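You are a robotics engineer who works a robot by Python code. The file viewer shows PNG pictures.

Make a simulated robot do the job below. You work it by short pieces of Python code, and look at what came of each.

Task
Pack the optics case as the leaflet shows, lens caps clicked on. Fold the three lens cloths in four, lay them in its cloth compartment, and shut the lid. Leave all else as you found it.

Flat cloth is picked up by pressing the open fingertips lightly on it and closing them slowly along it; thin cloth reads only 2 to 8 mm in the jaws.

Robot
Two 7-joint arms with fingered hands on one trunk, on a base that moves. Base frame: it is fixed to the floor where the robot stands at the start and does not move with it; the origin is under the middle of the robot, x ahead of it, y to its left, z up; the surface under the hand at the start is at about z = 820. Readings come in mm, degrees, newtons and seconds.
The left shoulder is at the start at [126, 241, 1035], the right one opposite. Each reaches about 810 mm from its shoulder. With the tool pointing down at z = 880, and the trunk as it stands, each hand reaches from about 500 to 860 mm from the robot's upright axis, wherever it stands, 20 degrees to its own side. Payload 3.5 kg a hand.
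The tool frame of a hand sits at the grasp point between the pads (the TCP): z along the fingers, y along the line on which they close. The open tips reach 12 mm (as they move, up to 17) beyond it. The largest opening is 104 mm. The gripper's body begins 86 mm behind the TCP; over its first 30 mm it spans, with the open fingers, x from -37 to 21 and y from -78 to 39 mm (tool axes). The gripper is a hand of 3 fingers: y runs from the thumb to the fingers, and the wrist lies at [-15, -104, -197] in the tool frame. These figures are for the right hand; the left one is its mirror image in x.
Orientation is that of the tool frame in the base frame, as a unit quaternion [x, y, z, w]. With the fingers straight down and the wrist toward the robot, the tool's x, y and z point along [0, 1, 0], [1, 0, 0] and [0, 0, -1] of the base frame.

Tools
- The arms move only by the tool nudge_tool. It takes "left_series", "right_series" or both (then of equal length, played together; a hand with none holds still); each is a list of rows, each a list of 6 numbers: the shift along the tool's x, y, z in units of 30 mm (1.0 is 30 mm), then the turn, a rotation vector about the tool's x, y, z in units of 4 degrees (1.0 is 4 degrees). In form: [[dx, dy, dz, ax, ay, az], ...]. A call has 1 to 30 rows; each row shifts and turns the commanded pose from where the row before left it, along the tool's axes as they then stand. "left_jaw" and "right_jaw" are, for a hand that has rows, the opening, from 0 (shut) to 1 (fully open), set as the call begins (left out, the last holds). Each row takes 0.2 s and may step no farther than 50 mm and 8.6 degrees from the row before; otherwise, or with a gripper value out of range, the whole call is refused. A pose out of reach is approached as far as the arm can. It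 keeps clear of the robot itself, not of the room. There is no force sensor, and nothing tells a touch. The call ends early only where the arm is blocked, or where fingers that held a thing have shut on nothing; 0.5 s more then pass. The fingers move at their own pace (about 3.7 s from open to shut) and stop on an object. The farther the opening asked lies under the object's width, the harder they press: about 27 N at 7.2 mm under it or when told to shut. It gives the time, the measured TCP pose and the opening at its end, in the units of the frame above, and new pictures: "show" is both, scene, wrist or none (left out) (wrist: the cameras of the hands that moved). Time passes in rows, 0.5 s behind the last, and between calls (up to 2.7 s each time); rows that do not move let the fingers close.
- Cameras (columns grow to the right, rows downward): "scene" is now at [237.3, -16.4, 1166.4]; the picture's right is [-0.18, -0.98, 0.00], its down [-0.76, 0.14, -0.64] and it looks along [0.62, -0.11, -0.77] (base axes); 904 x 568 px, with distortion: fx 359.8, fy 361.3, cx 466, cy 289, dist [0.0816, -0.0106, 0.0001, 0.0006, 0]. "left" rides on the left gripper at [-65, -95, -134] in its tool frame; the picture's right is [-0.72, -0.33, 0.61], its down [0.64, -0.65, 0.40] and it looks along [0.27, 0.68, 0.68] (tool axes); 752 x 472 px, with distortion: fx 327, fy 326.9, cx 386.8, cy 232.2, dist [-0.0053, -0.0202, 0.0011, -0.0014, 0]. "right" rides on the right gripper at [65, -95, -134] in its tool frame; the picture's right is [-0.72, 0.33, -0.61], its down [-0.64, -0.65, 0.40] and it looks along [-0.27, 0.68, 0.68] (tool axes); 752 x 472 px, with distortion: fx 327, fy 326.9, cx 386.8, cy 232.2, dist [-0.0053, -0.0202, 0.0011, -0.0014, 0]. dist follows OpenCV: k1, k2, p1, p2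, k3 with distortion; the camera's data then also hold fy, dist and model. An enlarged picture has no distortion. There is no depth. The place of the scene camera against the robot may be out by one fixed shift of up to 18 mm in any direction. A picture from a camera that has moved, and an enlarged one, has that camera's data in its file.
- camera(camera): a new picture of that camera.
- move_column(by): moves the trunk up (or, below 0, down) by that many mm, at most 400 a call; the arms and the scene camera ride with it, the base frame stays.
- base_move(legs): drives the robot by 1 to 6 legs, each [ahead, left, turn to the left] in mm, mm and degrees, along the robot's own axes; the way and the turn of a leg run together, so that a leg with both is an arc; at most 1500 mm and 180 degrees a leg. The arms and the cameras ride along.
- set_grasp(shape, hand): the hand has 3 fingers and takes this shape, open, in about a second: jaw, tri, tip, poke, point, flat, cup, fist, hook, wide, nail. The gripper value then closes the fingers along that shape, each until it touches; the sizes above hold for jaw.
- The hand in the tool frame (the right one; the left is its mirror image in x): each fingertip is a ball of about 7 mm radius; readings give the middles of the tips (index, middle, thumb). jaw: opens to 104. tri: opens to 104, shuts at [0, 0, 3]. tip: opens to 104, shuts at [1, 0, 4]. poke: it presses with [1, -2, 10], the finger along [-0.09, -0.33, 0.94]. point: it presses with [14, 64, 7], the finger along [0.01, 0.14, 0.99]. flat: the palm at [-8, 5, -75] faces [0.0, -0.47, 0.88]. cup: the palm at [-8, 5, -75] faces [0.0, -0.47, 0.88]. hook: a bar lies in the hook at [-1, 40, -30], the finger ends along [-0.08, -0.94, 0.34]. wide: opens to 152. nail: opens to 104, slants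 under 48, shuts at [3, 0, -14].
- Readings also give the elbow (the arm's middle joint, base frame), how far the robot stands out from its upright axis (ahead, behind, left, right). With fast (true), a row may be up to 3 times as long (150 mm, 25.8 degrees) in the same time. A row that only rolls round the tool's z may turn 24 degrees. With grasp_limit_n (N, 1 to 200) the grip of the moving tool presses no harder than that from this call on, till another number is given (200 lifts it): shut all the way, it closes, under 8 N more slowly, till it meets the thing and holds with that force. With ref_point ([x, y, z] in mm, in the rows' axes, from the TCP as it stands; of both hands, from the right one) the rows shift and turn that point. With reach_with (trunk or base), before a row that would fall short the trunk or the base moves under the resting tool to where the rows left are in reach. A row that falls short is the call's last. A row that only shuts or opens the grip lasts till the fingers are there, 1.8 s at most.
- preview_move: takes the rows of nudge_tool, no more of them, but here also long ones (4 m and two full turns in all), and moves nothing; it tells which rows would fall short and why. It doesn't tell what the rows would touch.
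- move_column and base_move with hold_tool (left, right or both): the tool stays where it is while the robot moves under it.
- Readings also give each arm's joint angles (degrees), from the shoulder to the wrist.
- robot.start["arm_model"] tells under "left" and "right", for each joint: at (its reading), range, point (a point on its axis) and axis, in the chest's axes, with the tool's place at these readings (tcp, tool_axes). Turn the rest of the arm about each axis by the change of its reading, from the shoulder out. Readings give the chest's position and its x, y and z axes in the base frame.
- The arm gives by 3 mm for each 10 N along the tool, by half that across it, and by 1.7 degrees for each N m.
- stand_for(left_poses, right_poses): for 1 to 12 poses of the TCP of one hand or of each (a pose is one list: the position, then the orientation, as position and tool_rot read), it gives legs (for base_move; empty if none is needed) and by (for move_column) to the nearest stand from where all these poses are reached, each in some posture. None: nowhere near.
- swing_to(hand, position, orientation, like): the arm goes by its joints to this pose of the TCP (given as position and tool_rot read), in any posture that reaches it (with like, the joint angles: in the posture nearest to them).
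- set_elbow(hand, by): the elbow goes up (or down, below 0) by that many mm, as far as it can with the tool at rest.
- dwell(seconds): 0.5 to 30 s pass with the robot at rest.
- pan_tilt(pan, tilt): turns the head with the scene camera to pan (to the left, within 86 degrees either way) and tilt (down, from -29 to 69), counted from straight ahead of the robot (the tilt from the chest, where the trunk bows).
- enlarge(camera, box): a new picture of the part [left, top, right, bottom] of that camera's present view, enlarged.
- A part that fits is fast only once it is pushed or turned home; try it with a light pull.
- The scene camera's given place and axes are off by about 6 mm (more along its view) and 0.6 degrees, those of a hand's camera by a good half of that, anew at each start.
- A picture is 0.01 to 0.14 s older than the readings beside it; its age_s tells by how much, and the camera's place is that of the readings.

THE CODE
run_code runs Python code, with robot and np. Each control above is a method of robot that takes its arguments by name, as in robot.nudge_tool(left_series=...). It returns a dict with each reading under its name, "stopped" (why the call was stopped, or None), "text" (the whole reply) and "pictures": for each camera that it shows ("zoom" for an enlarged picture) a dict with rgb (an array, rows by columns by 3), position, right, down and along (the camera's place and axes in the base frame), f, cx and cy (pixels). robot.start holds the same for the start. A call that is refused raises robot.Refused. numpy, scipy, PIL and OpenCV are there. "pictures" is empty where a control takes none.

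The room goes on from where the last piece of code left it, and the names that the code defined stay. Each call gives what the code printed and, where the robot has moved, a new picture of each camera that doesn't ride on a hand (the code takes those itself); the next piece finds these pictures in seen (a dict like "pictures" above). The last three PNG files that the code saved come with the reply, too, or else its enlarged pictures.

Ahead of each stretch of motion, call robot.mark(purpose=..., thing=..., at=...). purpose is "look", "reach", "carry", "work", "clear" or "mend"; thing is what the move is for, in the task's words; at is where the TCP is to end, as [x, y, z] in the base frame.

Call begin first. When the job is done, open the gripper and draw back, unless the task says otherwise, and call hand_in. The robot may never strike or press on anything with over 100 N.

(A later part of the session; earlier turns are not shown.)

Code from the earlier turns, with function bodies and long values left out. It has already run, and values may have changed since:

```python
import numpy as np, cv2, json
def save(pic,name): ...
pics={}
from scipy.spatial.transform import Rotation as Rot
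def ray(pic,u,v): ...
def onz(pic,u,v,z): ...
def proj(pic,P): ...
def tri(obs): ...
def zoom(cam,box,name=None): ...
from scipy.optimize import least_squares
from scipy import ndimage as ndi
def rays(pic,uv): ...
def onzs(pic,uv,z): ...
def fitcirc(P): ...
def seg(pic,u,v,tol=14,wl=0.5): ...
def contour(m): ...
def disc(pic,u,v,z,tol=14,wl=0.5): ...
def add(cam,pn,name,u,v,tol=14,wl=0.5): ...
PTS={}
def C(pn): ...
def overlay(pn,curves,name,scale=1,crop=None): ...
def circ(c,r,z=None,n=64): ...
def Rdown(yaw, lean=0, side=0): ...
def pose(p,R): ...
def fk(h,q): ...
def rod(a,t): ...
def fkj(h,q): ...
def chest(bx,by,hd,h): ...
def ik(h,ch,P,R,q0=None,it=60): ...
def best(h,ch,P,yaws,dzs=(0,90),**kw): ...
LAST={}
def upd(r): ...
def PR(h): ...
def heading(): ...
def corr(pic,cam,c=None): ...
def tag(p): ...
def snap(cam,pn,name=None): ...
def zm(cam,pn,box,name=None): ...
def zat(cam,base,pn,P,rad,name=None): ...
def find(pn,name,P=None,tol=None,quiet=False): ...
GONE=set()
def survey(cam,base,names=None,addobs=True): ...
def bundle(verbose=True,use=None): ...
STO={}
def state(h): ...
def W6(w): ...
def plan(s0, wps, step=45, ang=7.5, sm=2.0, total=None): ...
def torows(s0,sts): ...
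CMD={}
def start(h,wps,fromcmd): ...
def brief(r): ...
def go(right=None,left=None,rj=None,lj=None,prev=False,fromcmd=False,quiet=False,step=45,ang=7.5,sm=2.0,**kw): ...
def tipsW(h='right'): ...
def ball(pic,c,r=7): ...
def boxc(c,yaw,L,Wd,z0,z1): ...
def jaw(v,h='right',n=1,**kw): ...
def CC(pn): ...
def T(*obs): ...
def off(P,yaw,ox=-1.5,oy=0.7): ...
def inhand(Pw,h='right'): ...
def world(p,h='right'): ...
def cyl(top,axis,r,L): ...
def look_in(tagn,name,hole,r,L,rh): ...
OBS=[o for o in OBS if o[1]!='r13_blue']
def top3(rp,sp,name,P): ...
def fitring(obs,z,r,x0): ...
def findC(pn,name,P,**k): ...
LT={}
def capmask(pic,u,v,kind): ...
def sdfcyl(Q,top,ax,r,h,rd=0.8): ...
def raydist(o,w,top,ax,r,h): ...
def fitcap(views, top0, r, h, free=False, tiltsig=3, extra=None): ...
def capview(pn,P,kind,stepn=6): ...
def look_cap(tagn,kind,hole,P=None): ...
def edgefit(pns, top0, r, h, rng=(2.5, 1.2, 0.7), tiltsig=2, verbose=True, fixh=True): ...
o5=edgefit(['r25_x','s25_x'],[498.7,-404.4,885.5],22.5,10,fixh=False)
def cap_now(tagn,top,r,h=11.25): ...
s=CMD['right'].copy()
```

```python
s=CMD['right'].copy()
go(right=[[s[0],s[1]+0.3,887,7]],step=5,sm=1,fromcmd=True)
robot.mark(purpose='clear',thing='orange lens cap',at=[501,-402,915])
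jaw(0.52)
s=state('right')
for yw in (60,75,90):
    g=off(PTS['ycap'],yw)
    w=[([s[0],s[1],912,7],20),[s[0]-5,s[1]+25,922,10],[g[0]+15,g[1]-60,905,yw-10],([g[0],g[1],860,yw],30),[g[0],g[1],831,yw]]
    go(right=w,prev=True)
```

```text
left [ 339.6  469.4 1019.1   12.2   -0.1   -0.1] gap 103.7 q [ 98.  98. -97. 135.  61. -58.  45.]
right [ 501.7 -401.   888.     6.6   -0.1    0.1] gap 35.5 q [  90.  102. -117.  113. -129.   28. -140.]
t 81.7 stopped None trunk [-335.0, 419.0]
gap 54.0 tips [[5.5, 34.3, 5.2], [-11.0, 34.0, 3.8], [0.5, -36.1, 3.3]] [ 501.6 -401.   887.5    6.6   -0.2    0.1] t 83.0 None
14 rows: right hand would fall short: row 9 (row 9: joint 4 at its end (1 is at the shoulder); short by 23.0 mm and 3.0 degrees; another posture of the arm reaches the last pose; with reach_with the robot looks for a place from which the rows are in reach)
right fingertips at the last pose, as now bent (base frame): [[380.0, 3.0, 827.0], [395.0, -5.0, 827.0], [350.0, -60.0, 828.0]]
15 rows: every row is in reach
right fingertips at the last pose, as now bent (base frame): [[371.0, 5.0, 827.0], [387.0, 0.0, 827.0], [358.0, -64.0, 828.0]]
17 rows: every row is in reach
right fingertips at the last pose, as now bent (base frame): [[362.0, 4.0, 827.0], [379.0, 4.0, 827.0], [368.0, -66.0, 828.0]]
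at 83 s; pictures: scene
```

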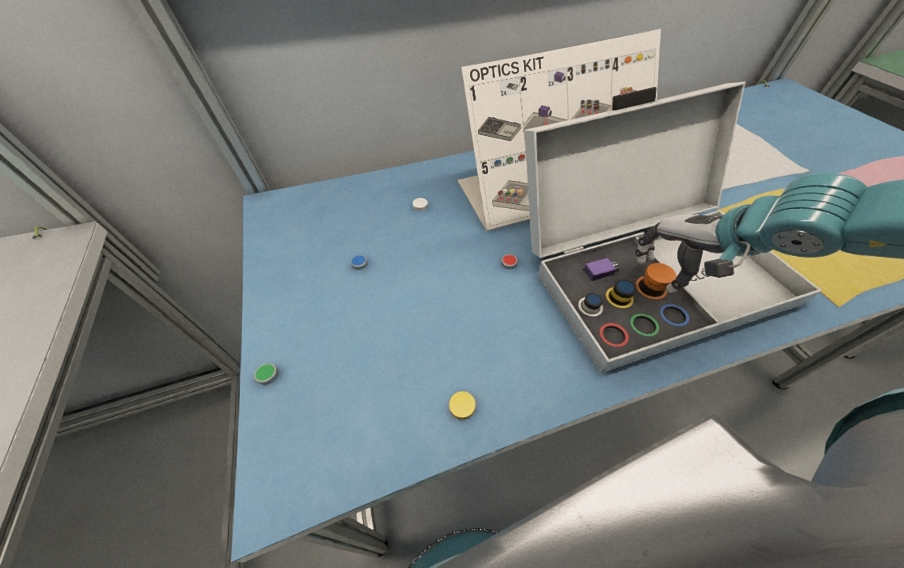

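```python
yw=80;g=off(PTS['ycap'],yw)
robot.mark(purpose='reach',thing='yellow lens cap',at=[float(g[0]),float(g[1]),832])
s=state('right')
w=[([s[0],s[1],912,7],20),[s[0]-5,s[1]+25,922,10],[g[0]+15,g[1]-60,900,yw-10],([g[0],g[1],855,yw],30)]
go(right=w,rj=0.5)
survey('right','r28',['ycap','green','blue'])
save(pics['r28'],'a.png')
survey('scene','s28',['hR','hG','hB','red','blue','green'])
zat('scene','s28','s28_x',PTS['hY']+[0,0,20],70,'c.png');
```

```text
left [ 339.7  469.3 1019.    12.2   -0.1   -0.1] gap 103.7 q [ 98.  97. -98. 135.  61. -58.  45.]
right [368.5 -29.8 855.3  80.   -0.1  -0. ] gap 52.2 q [  80.   53. -117.  130. -145.   35. -148.]
t 86.5 stopped None trunk [-335.0, 419.0]
r28_green green xy [493.  264.7] d [2.3 4.3] r 13.25 e 0.10 cov 1.00
s28_hR hR xy [ 422.9 -296.7] d [-0.2 -0.7] r 21.87 e 0.06 cov 1.00
s28_hG hG xy [ 429.9 -354.1] d [-0.2 -0.7] r 21.90 e 0.07 cov 1.00
s28_hB hB xy [ 437.  -411.6] d [-0.2 -0.6] r 22.07 e 0.08 cov 1.00
s28_red red xy [ 631.9 -184.1] d [-0.2 -0.8] r 12.94 e 0.08 cov 1.00
s28_blue blue xy [698.  109.8] d [-0.4 -0.8] r 13.06 e 0.08 cov 1.00
s28_green green xy [490.4 259.6] d [-0.3 -0.8] r 13.17 e 0.06 cov 1.00
at 87 s; pictures: scene, a.png, c.png
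```

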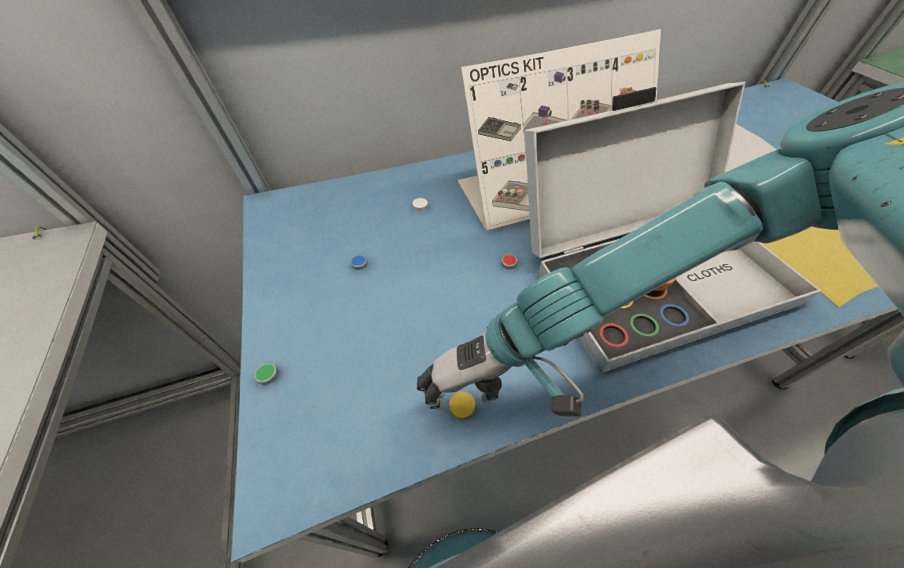

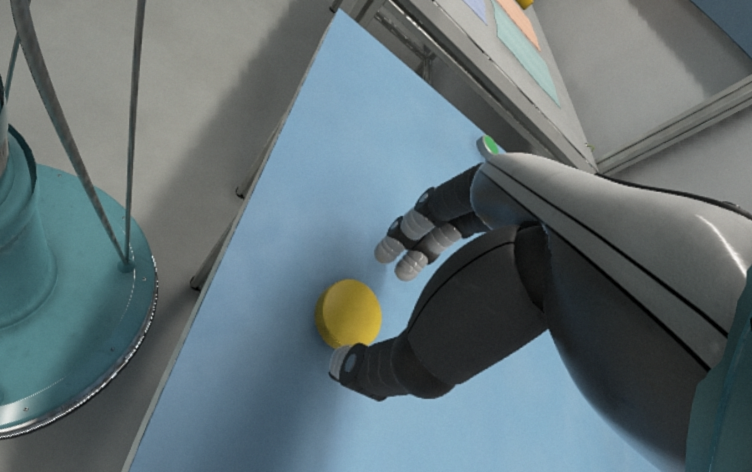

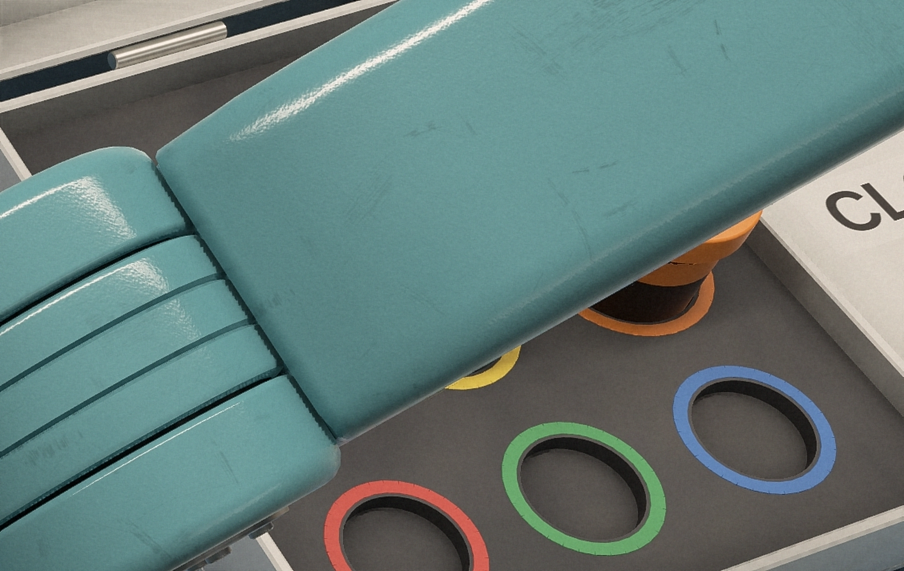

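```python
OBS=[o for o in OBS if o[1]!='r28_green']
zat('scene','s28','s28_ycap',PTS['ycap'],40)
STO['s28']=STO['s23']
o=edgefit(['r28_ycap','s28_ycap'],PTS['ycap']+[0,0,1],19.6,11.25,tiltsig=.1)
g=off([o[0][0],o[0][1],0],yw)
go(right=[[g[0],g[1],840,yw],([g[0],g[1],831.5,yw],8)],step=20)
jaw(0.24)
snap('right','r29');zat('right','r29','r29_o',PTS['ycap'],40,'c.png')
o=edgefit(['r29_o'],o[0],19.6,11.25,tiltsig=.1)
tipsy=np.array(LAST['right_fingertips']);IH=np.array([-1.4,(tipsy[:2,1].mean()+tipsy[2,1])/2+1.0,2.5]);print(IH,inhand(o[0]))
GONE.add('ycap')
t=LT['ylens']-Rdown(7)@[IH[0],IH[1],0]
robot.mark(purpose='carry',thing='yellow lens cap',at=[float(t[0]),float(t[1]),880])
s=CMD['right']
w=[([s[0],s[1],842,yw],8),([s[0]+5,s[1]-10,880,yw],30),[s[0]+50,s[1]-120,910,yw-30],[t[0],t[1]+15,908,7],([t[0],t[1],894,7],15)]
go(right=w,fromcmd=True)
print(LAST['right_fingertips'])
def look_cap(tagn,r,lens):
    top=world(IH)
    survey('right','r'+tagn,['hW','hY','hO','hR','hG','hB']);survey('scene','s'+tagn,['hR','hG','hB'])
    zat('right','r'+tagn,'r%s_x'%tagn,top-[0,0,10],42);zat('scene','s'+tagn,'s%s_x'%tagn,top-[0,0,10],42)
    bundle(verbose=False)
    o=edgefit(['r%s_x'%tagn,'s%s_x'%tagn],top,r,11.25,rng=(3.5,2,1.2,0.7))
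    cur=cyl(*o)+[circ(LT[lens]-[0,0,1],r-2.7)]
    overlay(CC('r%s_x'%tagn),cur,'a.png',1.5);overlay(CC('s%s_x'%tagn),cur,'b.png',1.25)
    print('lens',LT[lens],'cap foot',o[0]+o[1]*o[3],'in hand',inhand(o[0]))
    return o
o=look_cap('30',19.6,'ylens')
```

```text
['r28_ycap', 's28_ycap'] top [370.12 -28.92 830.45] tilt [-0.03 -0.02] h 11.25 inl 150 / 189
left [ 339.5  469.3 1019.2   12.2   -0.1   -0.1] gap 103.7 q [ 98.  98. -98. 135.  61. -58.  45.]
right [368.1 -29.1 832.8  80.    0.5   0. ] gap 52.4 q [  76.   52. -116.  127. -149.   32. -147.]
t 87.6 stopped None trunk [-335.0, 419.0]
gap 29.8 tips [[5.7, 18.8, 4.0], [-10.5, 19.0, 3.4], [0.5, -27.6, 2.5]] [367.9 -30.  832.8  80.    0.1   0. ] t 88.9 None
['r29_o'] top [372.81 -26.62 826.1 ] tilt [-0. -0.] h 11.25 inl 12 / 36
[-1.4 -3.4  2.5] [-4.3  4.2  6.7]
left [ 339.7  469.4 1019.1   12.2   -0.1   -0.1] gap 103.7 q [ 99.  98. -97. 135.  62. -59.  45.]
right [ 494.  -339.7  893.5    6.8    0.1    0.4] gap 29.6 q [  82.   98. -110.  124. -144.   35. -120.]
t 92.3 stopped None trunk [-335.0, 419.0]
[[7.4, 18.3, 3.8], [-11.8, 18.2, 4.6], [0.5, -27.6, 2.5]]
r30_hW hW xy [ 484.  -283.5] d [ 0.1 -0. ] r 20.45 e 0.04 cov 0.72
r30_hY hY xy [ 491.1 -341. ] d [ 0.1 -0.1] r 23.26 e 0.05 cov 0.66
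r30_hR hR xy [ 423.1 -296. ] d [ 0. -0.] r 21.97 e 0.04 cov 1.00
r30_hG hG xy [ 430.2 -353.6] d [ 0.  -0.1] r 21.95 e 0.04 cov 0.75
s30_hR hR xy [ 422.9 -296.7] d [-0.2 -0.7] r 21.86 e 0.07 cov 1.00
s30_hG hG xy [ 429.9 -354.2] d [-0.2 -0.7] r 21.97 e 0.07 cov 1.00
s30_hB hB xy [ 436.9 -411.7] d [-0.3 -0.7] r 22.19 e 0.07 cov 1.00
{'scene': array([ 0.88,  0.82, -3.4 , -0.27, -0.19,  0.26, -7.08,  1.29, -7.14]), 'left': array([-3.09, -0.34, -2.38, -0.04,  0.15,  0.16]), 'right': array([-0.82, -0.22,  5.36,  0.33,  0.13, -0.04])} sd right [1.16 0.8  1.32 0.05 0.06 0.05]
rms 0.11 []
['r30_x', 's30_x'] top [ 491.56 -341.45  890.65] tilt [-1.6   2.59] h 11.25 inl 135 / 159
lens [ 490.7 -341.   874.2] cap foot [ 491.2 -340.9  879.4] in hand [-1.5 -2.6  2.8]
at 92 s; pictures: scene, c.png, a.png, b.png
```

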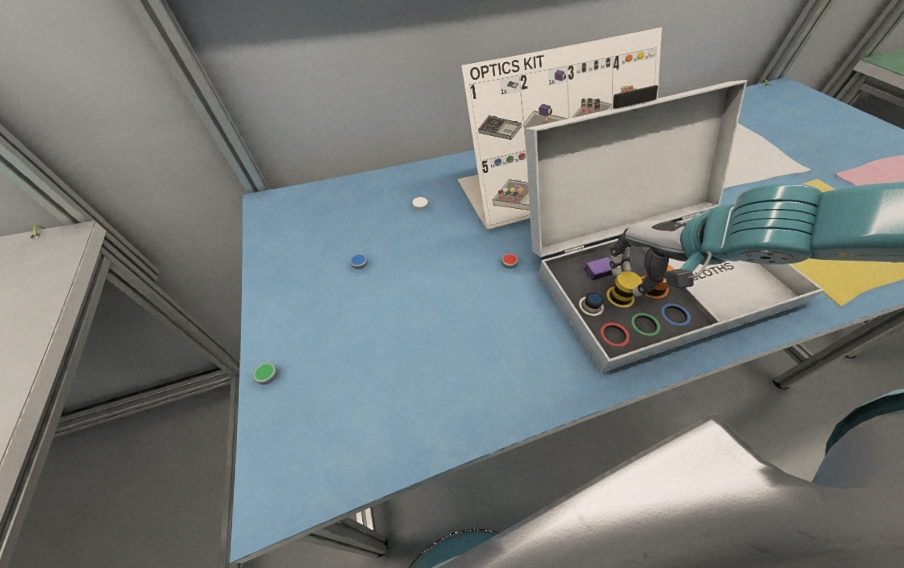

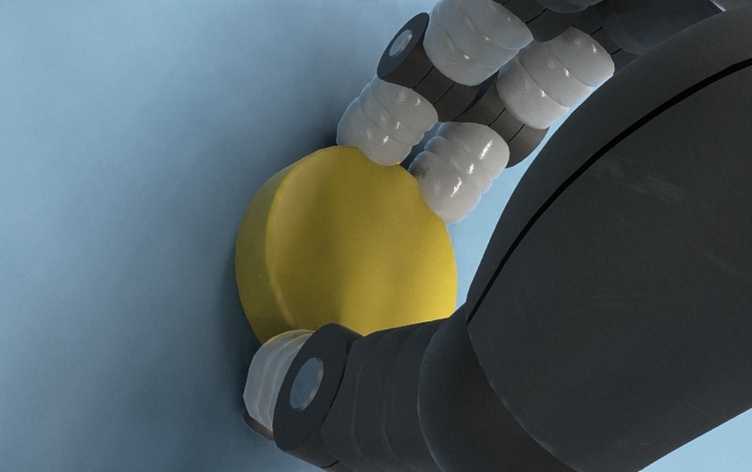

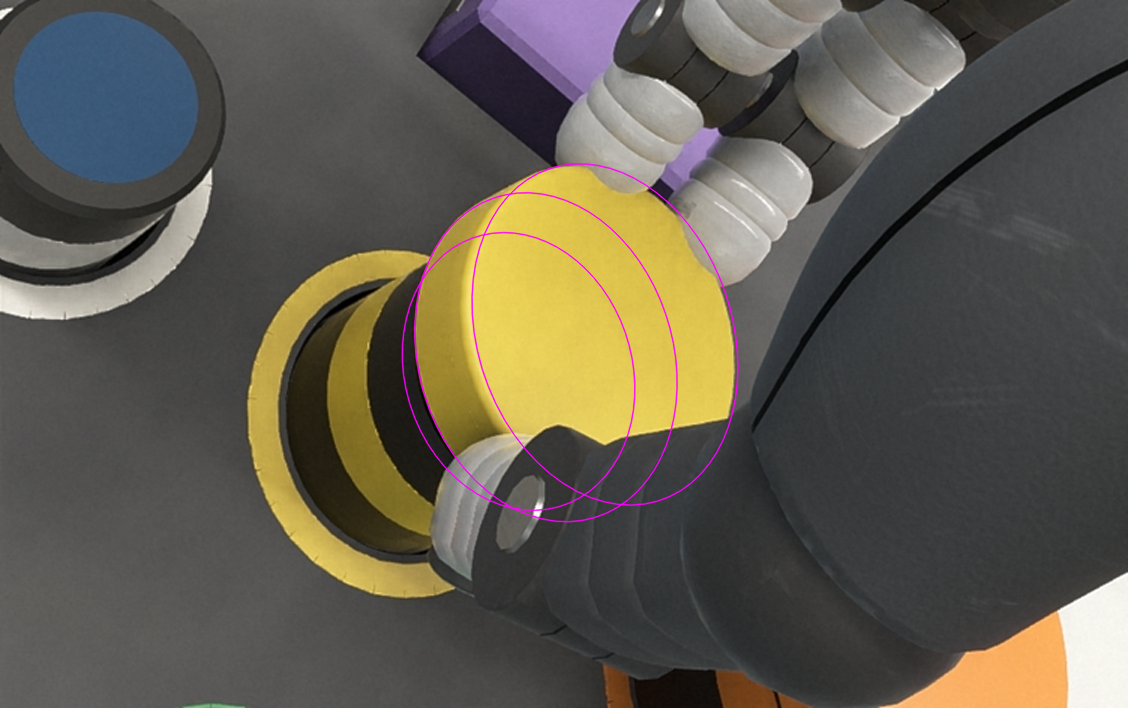

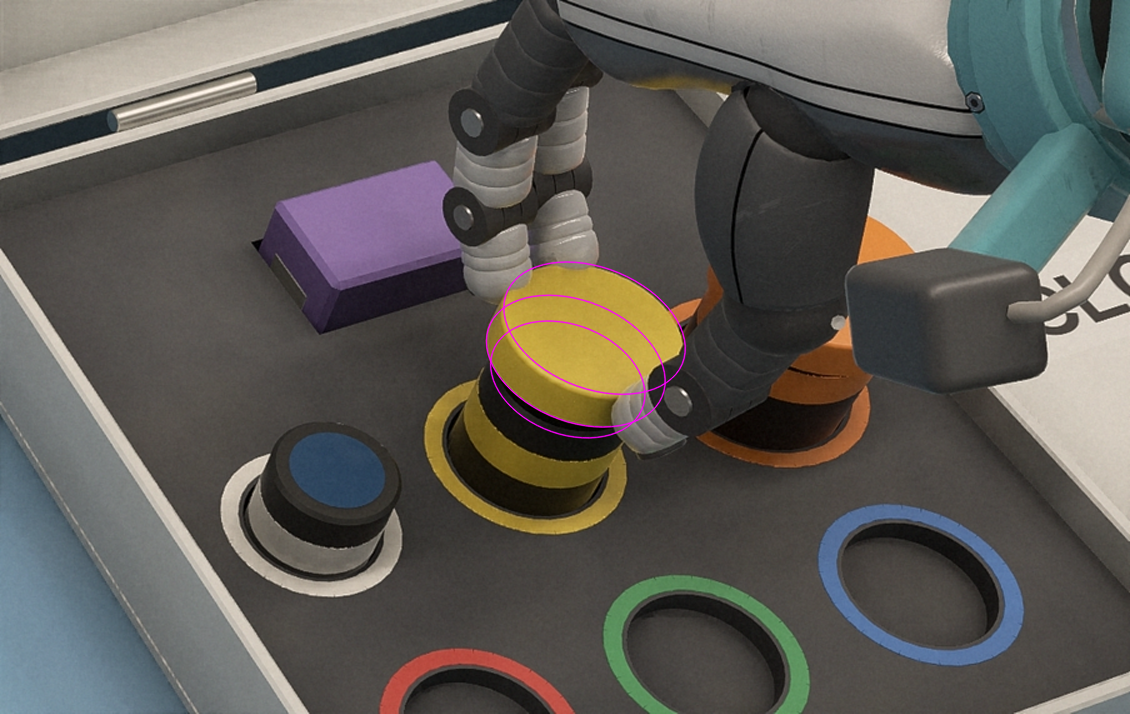

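```python
robot.mark(purpose='work',thing='yellow lens cap',at=[493.5,-339.7,880])
s=state('right');x,y=s[0]-0.5,s[1]+0.0
go(right=[[x,y,884,7],([x,y,871,7],2.5)],step=4)
o=cap_now('31',[491,-341,878],19.6);save(pics['s31_x'],'c.png')
go(right=[[x,y,885.5,7]],step=6,sm=1,fromcmd=True)
o=cap_now('32',[491,-341,883],19.6)
```

```text
left [ 338.9  469.7 1018.9   12.2   -0.1   -0.1] gap 103.7 q [ 98.  98. -97. 135.  62. -59.  45.]
right [ 494.5 -338.7  876.9    7.4    0.4   -0.1] gap 30.2 q [  81.   96. -112.  122. -150.   34. -115.]
t 94.5 stopped None trunk [-335.0, 419.0]
['r31_x', 's31_x'] top [ 491.62 -340.83  878.23] tilt [-1.23  0.87] h 11.25 inl 141 / 157
left [ 339.8  469.4 1019.2   12.2   -0.1   -0.1] gap 103.7 q [ 99.  98. -97. 135.  62. -59.  45.]
right [ 493.3 -339.4  884.7    7.3   -0.    -0.2] gap 29.6 q [  81.   97. -110.  123. -147.   35. -118.]
t 95.6 stopped None trunk [-335.0, 419.0]
['r32_x', 's32_x'] top [ 490.78 -341.42  883.  ] tilt [-1.33  1.55] h 11.25 inl 122 / 154
at 96 s; pictures: scene, c.png, a.png, b.png
```

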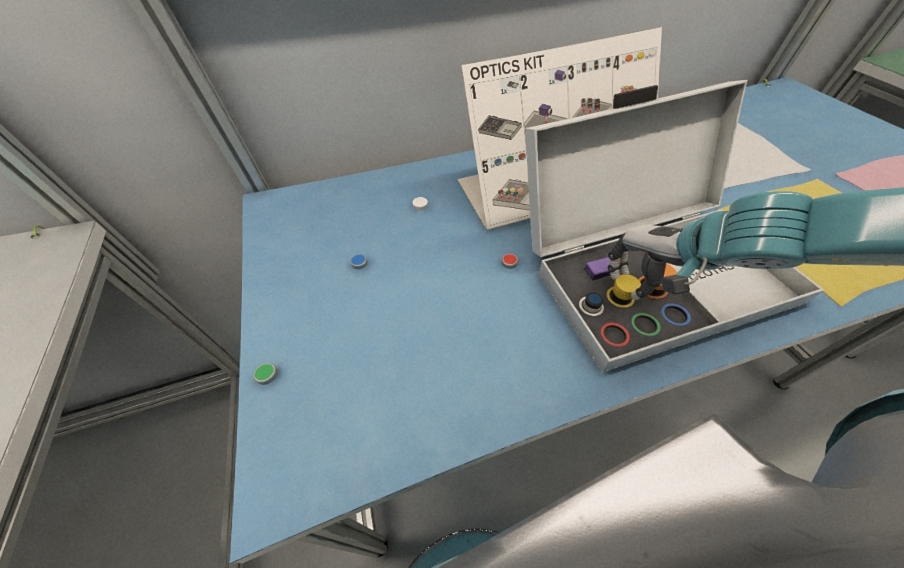

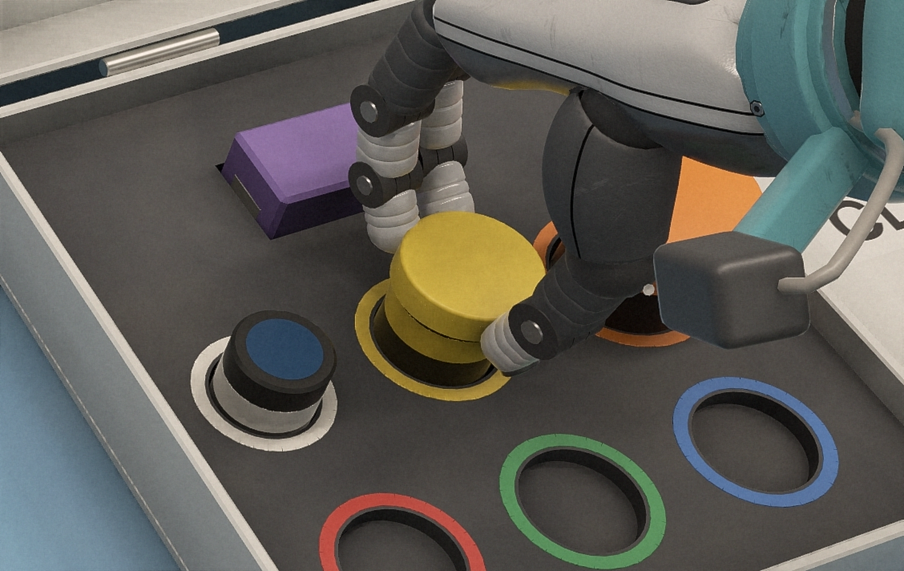

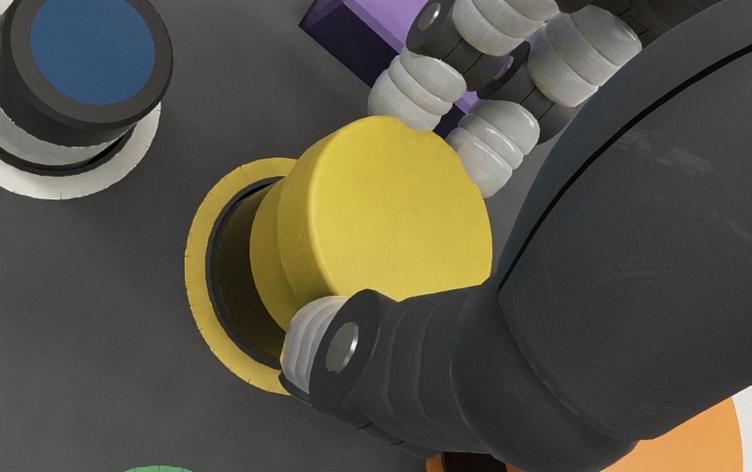

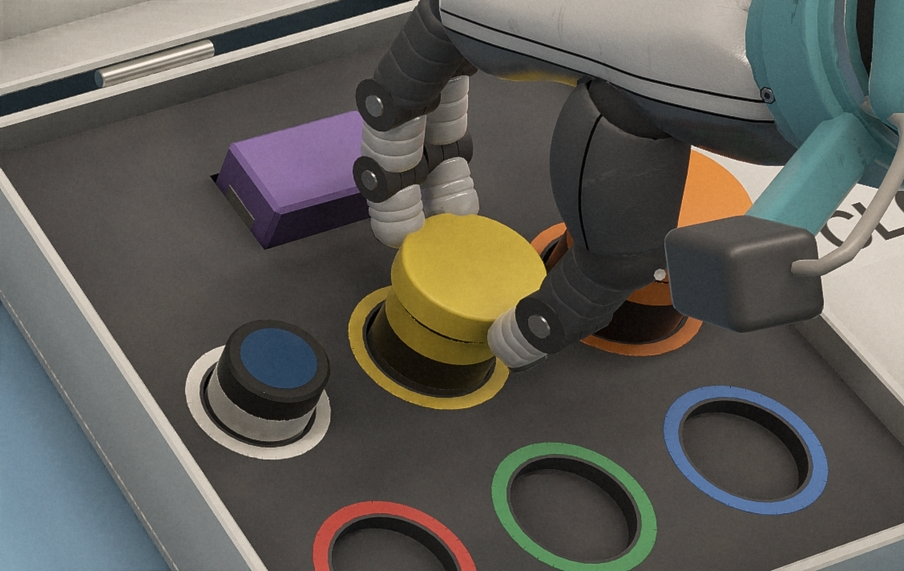

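```python
go(right=[[x,y,879.5,7]],step=5,sm=1,fromcmd=True)
robot.mark(purpose='clear',thing='yellow lens cap',at=[493,-339,910])
jaw(0.44)
PF=np.polyfit([0,200,400],[17.2,5.75,0.87],2)
def chest(bx,by,hd,h):
    pit=np.radians(np.polyval(PF,min(h,440)))
    Rb=Rot.from_euler('z',hd,degrees=True).as_matrix()
    return np.array([bx,by,0])+Rb@np.array([360*np.sin(pit),0,1041+h]),Rb@Rot.from_euler('y',pit).as_matrix()
for h in (0,30,60,90):
    ch=chest(41.8,14.4,12.2,h)
    print(h,[ (lambda b:(round(b[0]),b[1],b[2].round(0)))(best('right',ch,P,ys,dzs=(0,50))) for P,ys in [([850,-34,832],[15]),([484,-283,868],[7,30]),([600,-120,930],[10])]])
```

```text
left [ 339.6  469.4 1019.    12.2   -0.1   -0.1] gap 103.7 q [ 98.  98. -97. 135.  62. -59.  45.]
right [ 493.5 -339.   879.7    7.4   -0.     0. ] gap 29.6 q [  81.   97. -111.  122. -148.   34. -116.]
t 96.5 stopped None trunk [-335.0, 419.0]
gap 45.6 tips [[6.4, 29.8, 4.2], [-10.6, 29.9, 3.3], [0.3, -32.3, 3.0]] [ 493.4 -339.3  879.2    7.3   -0.1   -0.1] t 97.8 None
0 [(19, 15, array([ 114.,   23.,  -94.,   49., -100.,   59., -153.])), (0, 30, array([ 111.,  115.,  -72.,  140.,  -80.,   68., -171.])), (15, 10, array([ 127.,   62.,  -83.,  125., -101.,   89., -116.]))]
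30 [(15, 15, array([ 108.,   19.,  -95.,   41.,  -99.,   55., -157.])), (1, 30, array([  95.,  115.,  -71.,  140.,  -85.,   57., -171.])), (16, 10, array([ 122.,   62.,  -86.,  125., -106.,   85., -115.]))]
60 [(6, 15, array([ 102.,   14.,  -93.,   30.,  -97.,   52., -164.])), (3, 30, array([  70.,  116.,  -61.,  139.,  -89.,   41., -169.])), (18, 10, array([ 116.,   62.,  -88.,  124., -111.,   82., -114.]))]
90 [(-26, 15, array([  96.,    4.,  -91.,    9.,  -91.,   48., -172.])), (7, 30, array([  25.,  128.,  -42.,  137.,  -97.,   12., -157.])), (20, 10, array([ 110.,   62.,  -90.,  123., -116.,   78., -114.]))]
at 98 s; pictures: scene
```

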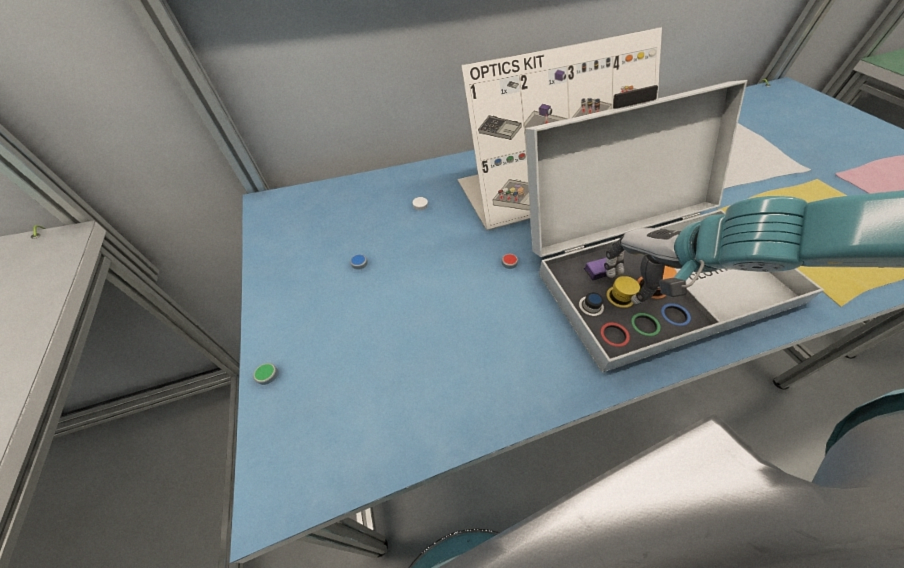

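```python
yw=0;g=off(PTS['wcap'],yw)
robot.mark(purpose='reach',thing='white lens cap',at=[float(g[0]),float(g[1]),832])
s=state('right')
w=[([s[0],s[1],905,7],20),[s[0]+5,s[1]+30,918,7],[570,-130,910,3],[700,-60,890,0]]
go(right=w,rj=0.46)
r=upd(robot.move_column(by=-170,hold_tool='both'));brief(r)
w=[[g[0]-10,g[1],868,yw],([g[0],g[1],852,yw],20)]
go(right=w+[[g[0],g[1],831,yw]],prev=True)
```

```text
left [ 339.8  469.4 1019.    12.2   -0.1   -0.1] gap 103.7 q [ 98.  98. -97. 135.  61. -58.  45.]
right [699.7 -59.8 890.2   0.2   0.3  -0. ] gap 46.9 q [  87.   31. -105.   77. -133.   55. -101.]
t 100.7 stopped None trunk [-335.0, 419.0]
left [ 339.6  469.5 1019.4   12.1    0.1   -0.1] gap 103.7 q [121.  98. -67. 135.  94. -90.  37.]
right [700.8 -60.4 890.7   0.2   0.3  -0. ] gap 46.9 q [ 112.   43.  -96.  102. -121.   76. -105.]
t 104.1 stopped None trunk [-165.0, 589.0]
7 rows: every row is in reach
right fingertips at the last pose, as now bent (base frame): [[879.0, -28.0, 826.0], [880.0, -46.0, 826.0], [817.0, -34.0, 827.0]]
at 104 s; pictures: scene
```

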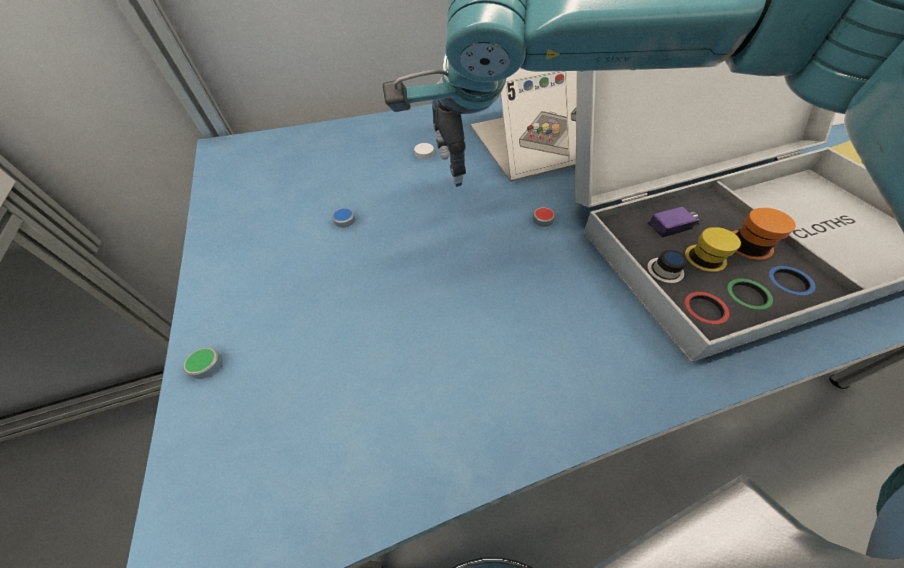

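```python
snap('scene','s33');zat('scene','s33','s33_x',PTS['hY']+[0,0,20],60,'c.png')
go(right=w)
survey('right','r34',['wcap'],addobs=False);save(pics['r34_wcap'],'a.png')
o=edgefit(['r34_wcap'],PTS['wcap']+[0,0,1.3],17.1,11.25,tiltsig=.1)
overlay('r34_wcap',cyl(*o),'a.png');print(PTS['wcap'],onz(C('r34_wcap'),*proj(C('r34_wcap'),o[0])[0],830.2))
```

```text
left [ 339.6  469.5 1019.    12.2    0.1   -0.1] gap 103.7 q [121.  98. -67. 135.  94. -90.  37.]
right [848.8 -34.  851.3  -0.3   0.   -0.2] gap 46.9 q [ 104.   17.  -93.   42. -113.   59. -135.]
t 106.0 stopped None trunk [-165.0, 589.0]
r34_wcap wcap xy [850.3 -34.8] d [ 0.4 -0.1] r 16.68 e 0.07 cov 0.97
['r34_wcap'] top [851.42 -35.58 828.16] tilt [-0.01  0.01] h 11.25 inl 86 / 96
[849.9 -34.7 828.8] [850.2 -34.7 830.2]
at 106 s; pictures: scene, c.png, a.png
```

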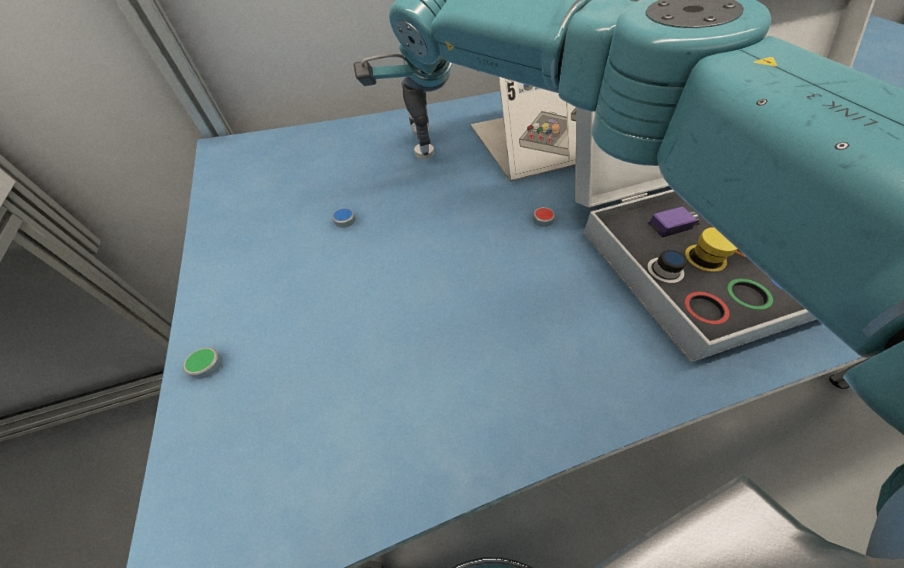

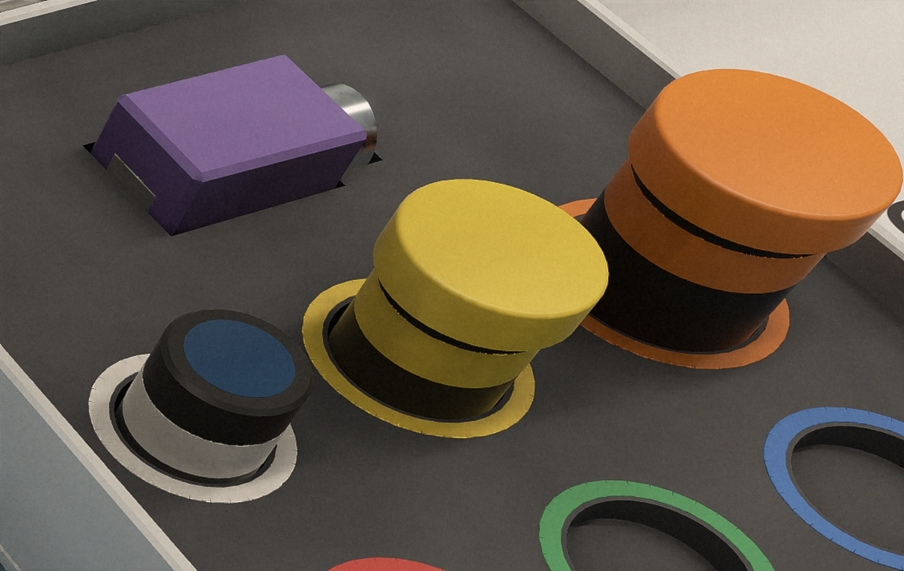

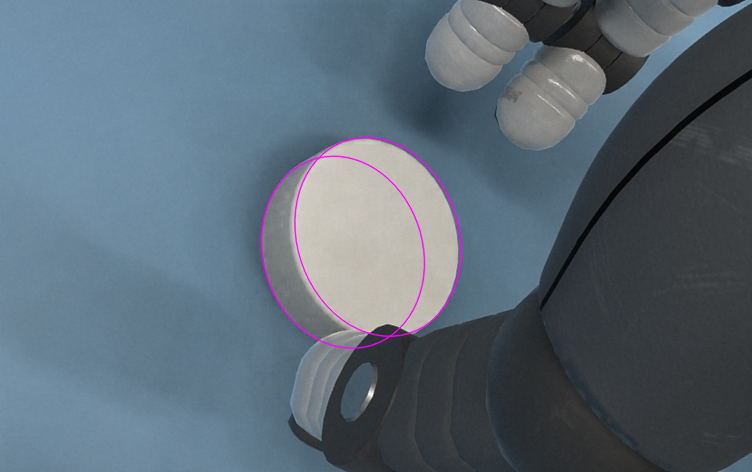

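```python
g=off([850.2,-34.7,0],yw)
go(right=[[g[0],g[1],839,yw],([g[0],g[1],831.3,yw],8)],step=15)
jaw(0.18)
snap('right','r35');zat('right','r35','r35_o',PTS['wcap'],40,'c.png')
assert 20<LAST['right_finger_gap']<34
GONE.add('wcap')
robot.mark(purpose='carry',thing='white lens cap',at=[486,-282,872])
s=CMD['right']
go(right=[([s[0],s[1],842,yw],8),([s[0]-15,s[1]-3,875,yw],30),[690,-70,895,2]],fromcmd=True)
r=upd(robot.move_column(by=170,hold_tool='both'));brief(r)
tipsy=np.array(LAST['right_fingertips']);IH=np.array([-1.4,(tipsy[:2,1].mean()+tipsy[2,1])/2+1.8,2.8]);print(tipsy,IH)
t=LT['wlens']-Rdown(7)@[IH[0],IH[1],0]
go(right=[[560,-150,900,5],[t[0]+3,t[1]+10,898,7],([t[0],t[1],886,7],15)])
o=look_cap('36',17.0,'wlens')
```

```text
left [ 339.4  469.5 1019.    12.2    0.1   -0.1] gap 103.7 q [121.  98. -67. 135.  94. -89.  37.]
right [849.  -32.7 832.2   0.2  -0.1  -0.1] gap 47.1 q [ 102.   16.  -94.   41. -114.   57. -135.]
t 107.2 stopped None trunk [-165.0, 589.0]
gap 27.4 tips [[6.3, 17.2, 2.1], [-10.1, 20.3, 4.4], [0.4, -23.1, 2.9]] [848.9 -32.4 832.1   0.2  -0.   -0.2] t 108.6 None
left [ 340.   469.4 1019.    12.2   -0.    -0.2] gap 103.7 q [121.  98. -67. 135.  94. -90.  37.]
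right [689.8 -69.9 894.8   1.8   0.    0.2] gap 26.0 q [ 112.   46.  -95.  105. -120.   77. -107.]
t 110.6 stopped None trunk [-165.0, 589.0]
left [ 340.2  469.  1018.5   12.2   -0.    -0.2] gap 103.7 q [ 99.  98. -98. 135.  61. -58.  45.]
right [690.  -70.1 894.6   1.8  -0.2   0.1] gap 27.2 q [  88.   35. -106.   81. -132.   55. -103.]
t 113.8 stopped None trunk [-335.0, 419.0]
[[  6.7  18.9   2.6]
 [-10.9  18.8   2.9]
 [  0.4 -23.1   2.9]] [-1.4 -0.3  2.8]
clock: 116.4
left_position: [340.3, 469.1, 1019.0]
left_tool_rot: [0.628, 0.778, -0.001, 0.001]
left_finger_gap: 103.7
left_shape: jaw
left_fingertips: [[-6.0, 57.4, 3.1], [10.9, 58.6, 3.6], [0.4, -59.3, 2.0]]
left_joint angles: [98.9, 97.5, -97.9, 134.8, 60.9, -58.5, 45.4]
left_elbow: [-29.0, 555.0, 1234.0]
right_position: [487.1, -275.9, 891.2]
right_tool_rot: [0.659, 0.752, 0.001, 0.001]
right_finger_gap: 19.2
right_shape: jaw
right_fingertips: [[5.5, 17.1, 2.7], [-10.6, 15.8, 4.2], [0.2, -17.2, 3.8]]
right_joint angles: [82.5, 90.0, -112.0, 130.3, -155.2, 46.2, -104.9]
right_elbow: [234.0, -499.0, 1222.0]
right joints allow a turn about the tool's z of: [310.0, -20.0]
trunk travel left (down, up): [-334.0, 420.0]
robot x, y, heading: [41.3, 15.6, 12.2]
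stands out: [460.0, 240.0, 610.0, 610.0]
chest position: [77.4, 21.8, 1240.2]
chest axes: [[0.9723, 0.2105, -0.1016], [-0.2116, 0.9774, 0.0], [0.0993, 0.0215, 0.9948]]
head pan, tilt: [-24.9, 51.9]
stopped in row 9 (right hand): the held thing left the tool; the commanded pose is now the measured one
left [ 340.3  469.1 1019.    12.2   -0.    -0.2] gap 103.7 q [ 99.  98. -98. 135.  61. -58.  45.]
right [ 487.1 -275.9  891.2    7.5    0.2   -0. ] gap 19.2 q [  82.   90. -112.  130. -155.   46. -105.]
t 116.4 stopped stopped in row 9 (right hand): the held thing left the tool; the commanded pose is now the measured one trunk [-334.0, 420.0]
r36_hW hW xy [ 483.9 -283.5] d [-0.  0.] r 20.51 e 0.05 cov 0.75
r36_hY hY xy [ 490.8 -341.1] d [-0.2 -0.1] r 22.88 e 0.05 cov 0.56
r36_hR hR xy [ 423. -296.] d [-0.1  0. ] r 21.95 e 0.05 cov 0.66
s36_hR hR xy [ 422.9 -296.6] d [-0.2 -0.6] r 21.90 e 0.06 cov 1.00
s36_hG hG xy [ 430.  -354.1] d [-0.2 -0.6] r 21.97 e 0.07 cov 1.00
s36_hB hB xy [ 437.  -411.6] d [-0.2 -0.6] r 22.06 e 0.07 cov 1.00
{'scene': array([ 0.86,  0.86, -3.45, -0.27, -0.19,  0.26, -7.02,  1.3 , -7.17]), 'left': array([-3.09, -0.34, -2.38, -0.04,  0.15,  0.16]), 'right': array([-0.81, -0.22,  5.37,  0.33,  0.13, -0.04])} sd right [1.16 0.8  1.32 0.05 0.06 0.05]
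rms 0.11 []
['r36_x', 's36_x'] top [ 486.2  -278.61  888.61] tilt [20.26 16.43] h 11.25 inl 24 / 64
lens [ 483.  -283.1  866. ] cap foot [ 489.8 -275.7  878.4] in hand [-2.6 -1.3  2.6]
at 116 s; pictures: scene, c.png, a.png, b.png
```

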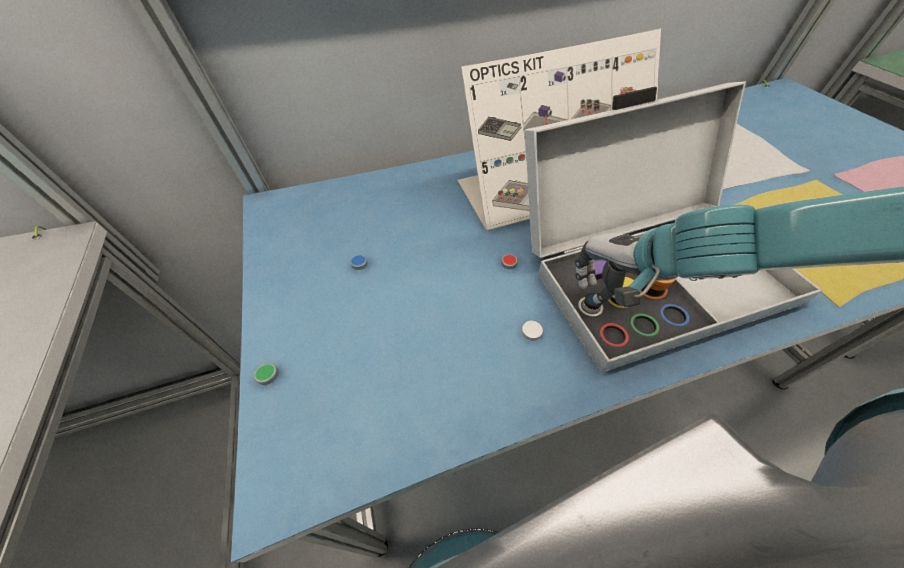

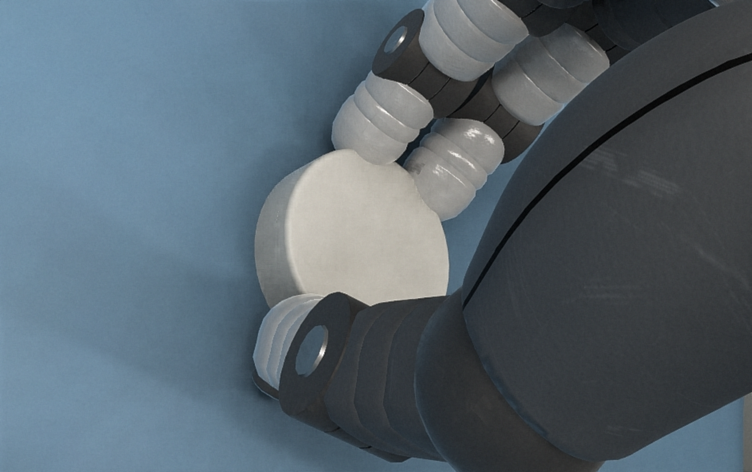

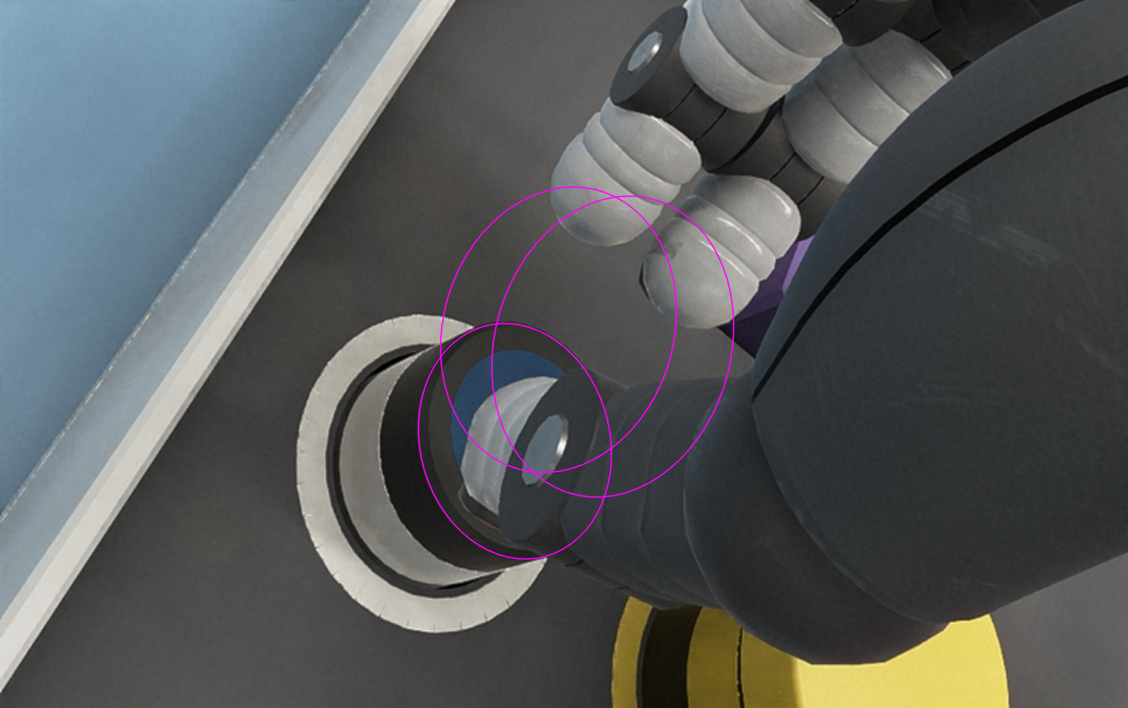

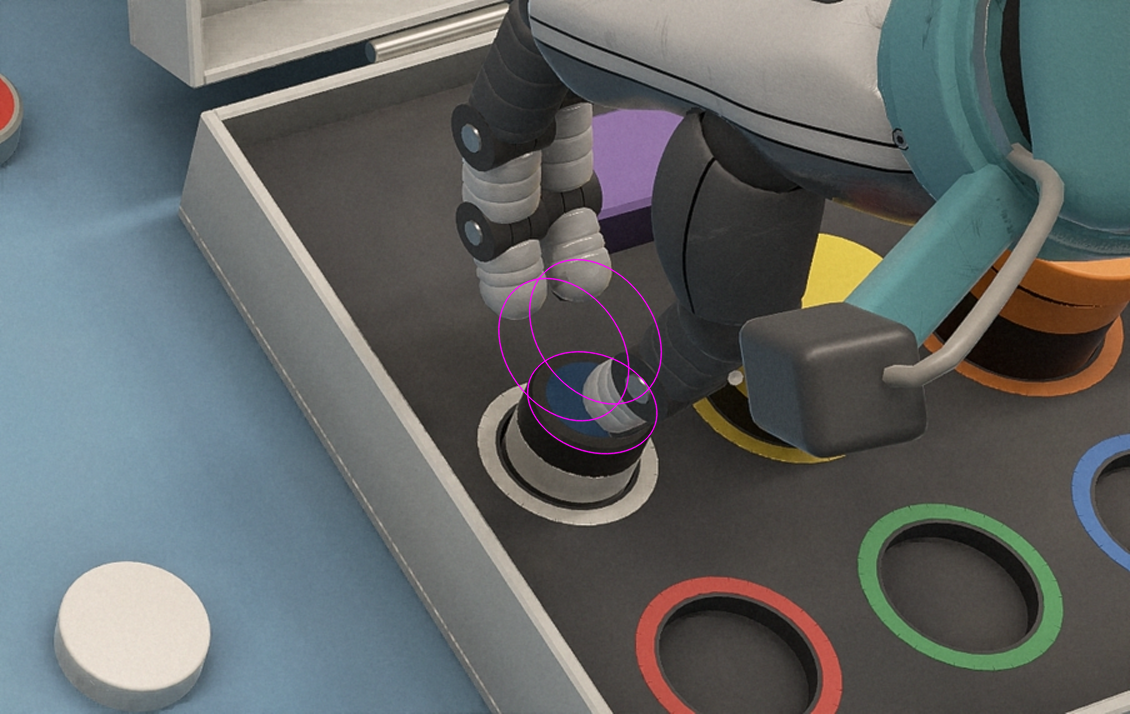

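```python
p=onz(CC('s36_x'),135/1.25,622/1.25,828.8);print(p)
zat('scene','s36','s36_wcap',p,40)
WC=findC('s36_wcap','wcap',p)[0];print(WC)
yw=7;g=off(WC,yw)
robot.mark(purpose='mend',thing='white lens cap',at=[float(g[0]),float(g[1]),832])
s=state('right')
go(right=[[s[0],s[1]+50,892,7],[g[0],g[1]-5,878,7],([g[0],g[1],852,7],20)],rj=0.45,step=30)
snap('right','r37');zat('right','r37','r37_wcap',WC,40);snap('scene','s37');zat('scene','s37','s37_wcap',WC,40,'b.png');STO['s37']=STO['s36']
o=edgefit(['r37_wcap','s37_wcap'],WC+[0,0,1.3],17.0,11.25,tiltsig=.1)
overlay('r37_wcap',cyl(*o),'a.png')
```

```text
[ 470.8 -175.4  828.8]
[ 470.5 -175.1  828.8]
left [ 340.2  469.1 1019.1   12.2    0.1   -0.1] gap 103.7 q [ 99.  98. -98. 135.  61. -58.  45.]
right [ 470.8 -174.9  858.6    6.9   -0.4    0.3] gap 44.8 q [  24.   66.  -54.  132. -164.   70. -106.]
t 119.4 stopped None trunk [-334.0, 420.0]
['r37_wcap', 's37_wcap'] top [ 469.28 -174.45  831.99] tilt [-0.01  0.  ] h 11.25 inl 107 / 165
at 119 s; pictures: scene, b.png, a.png
```

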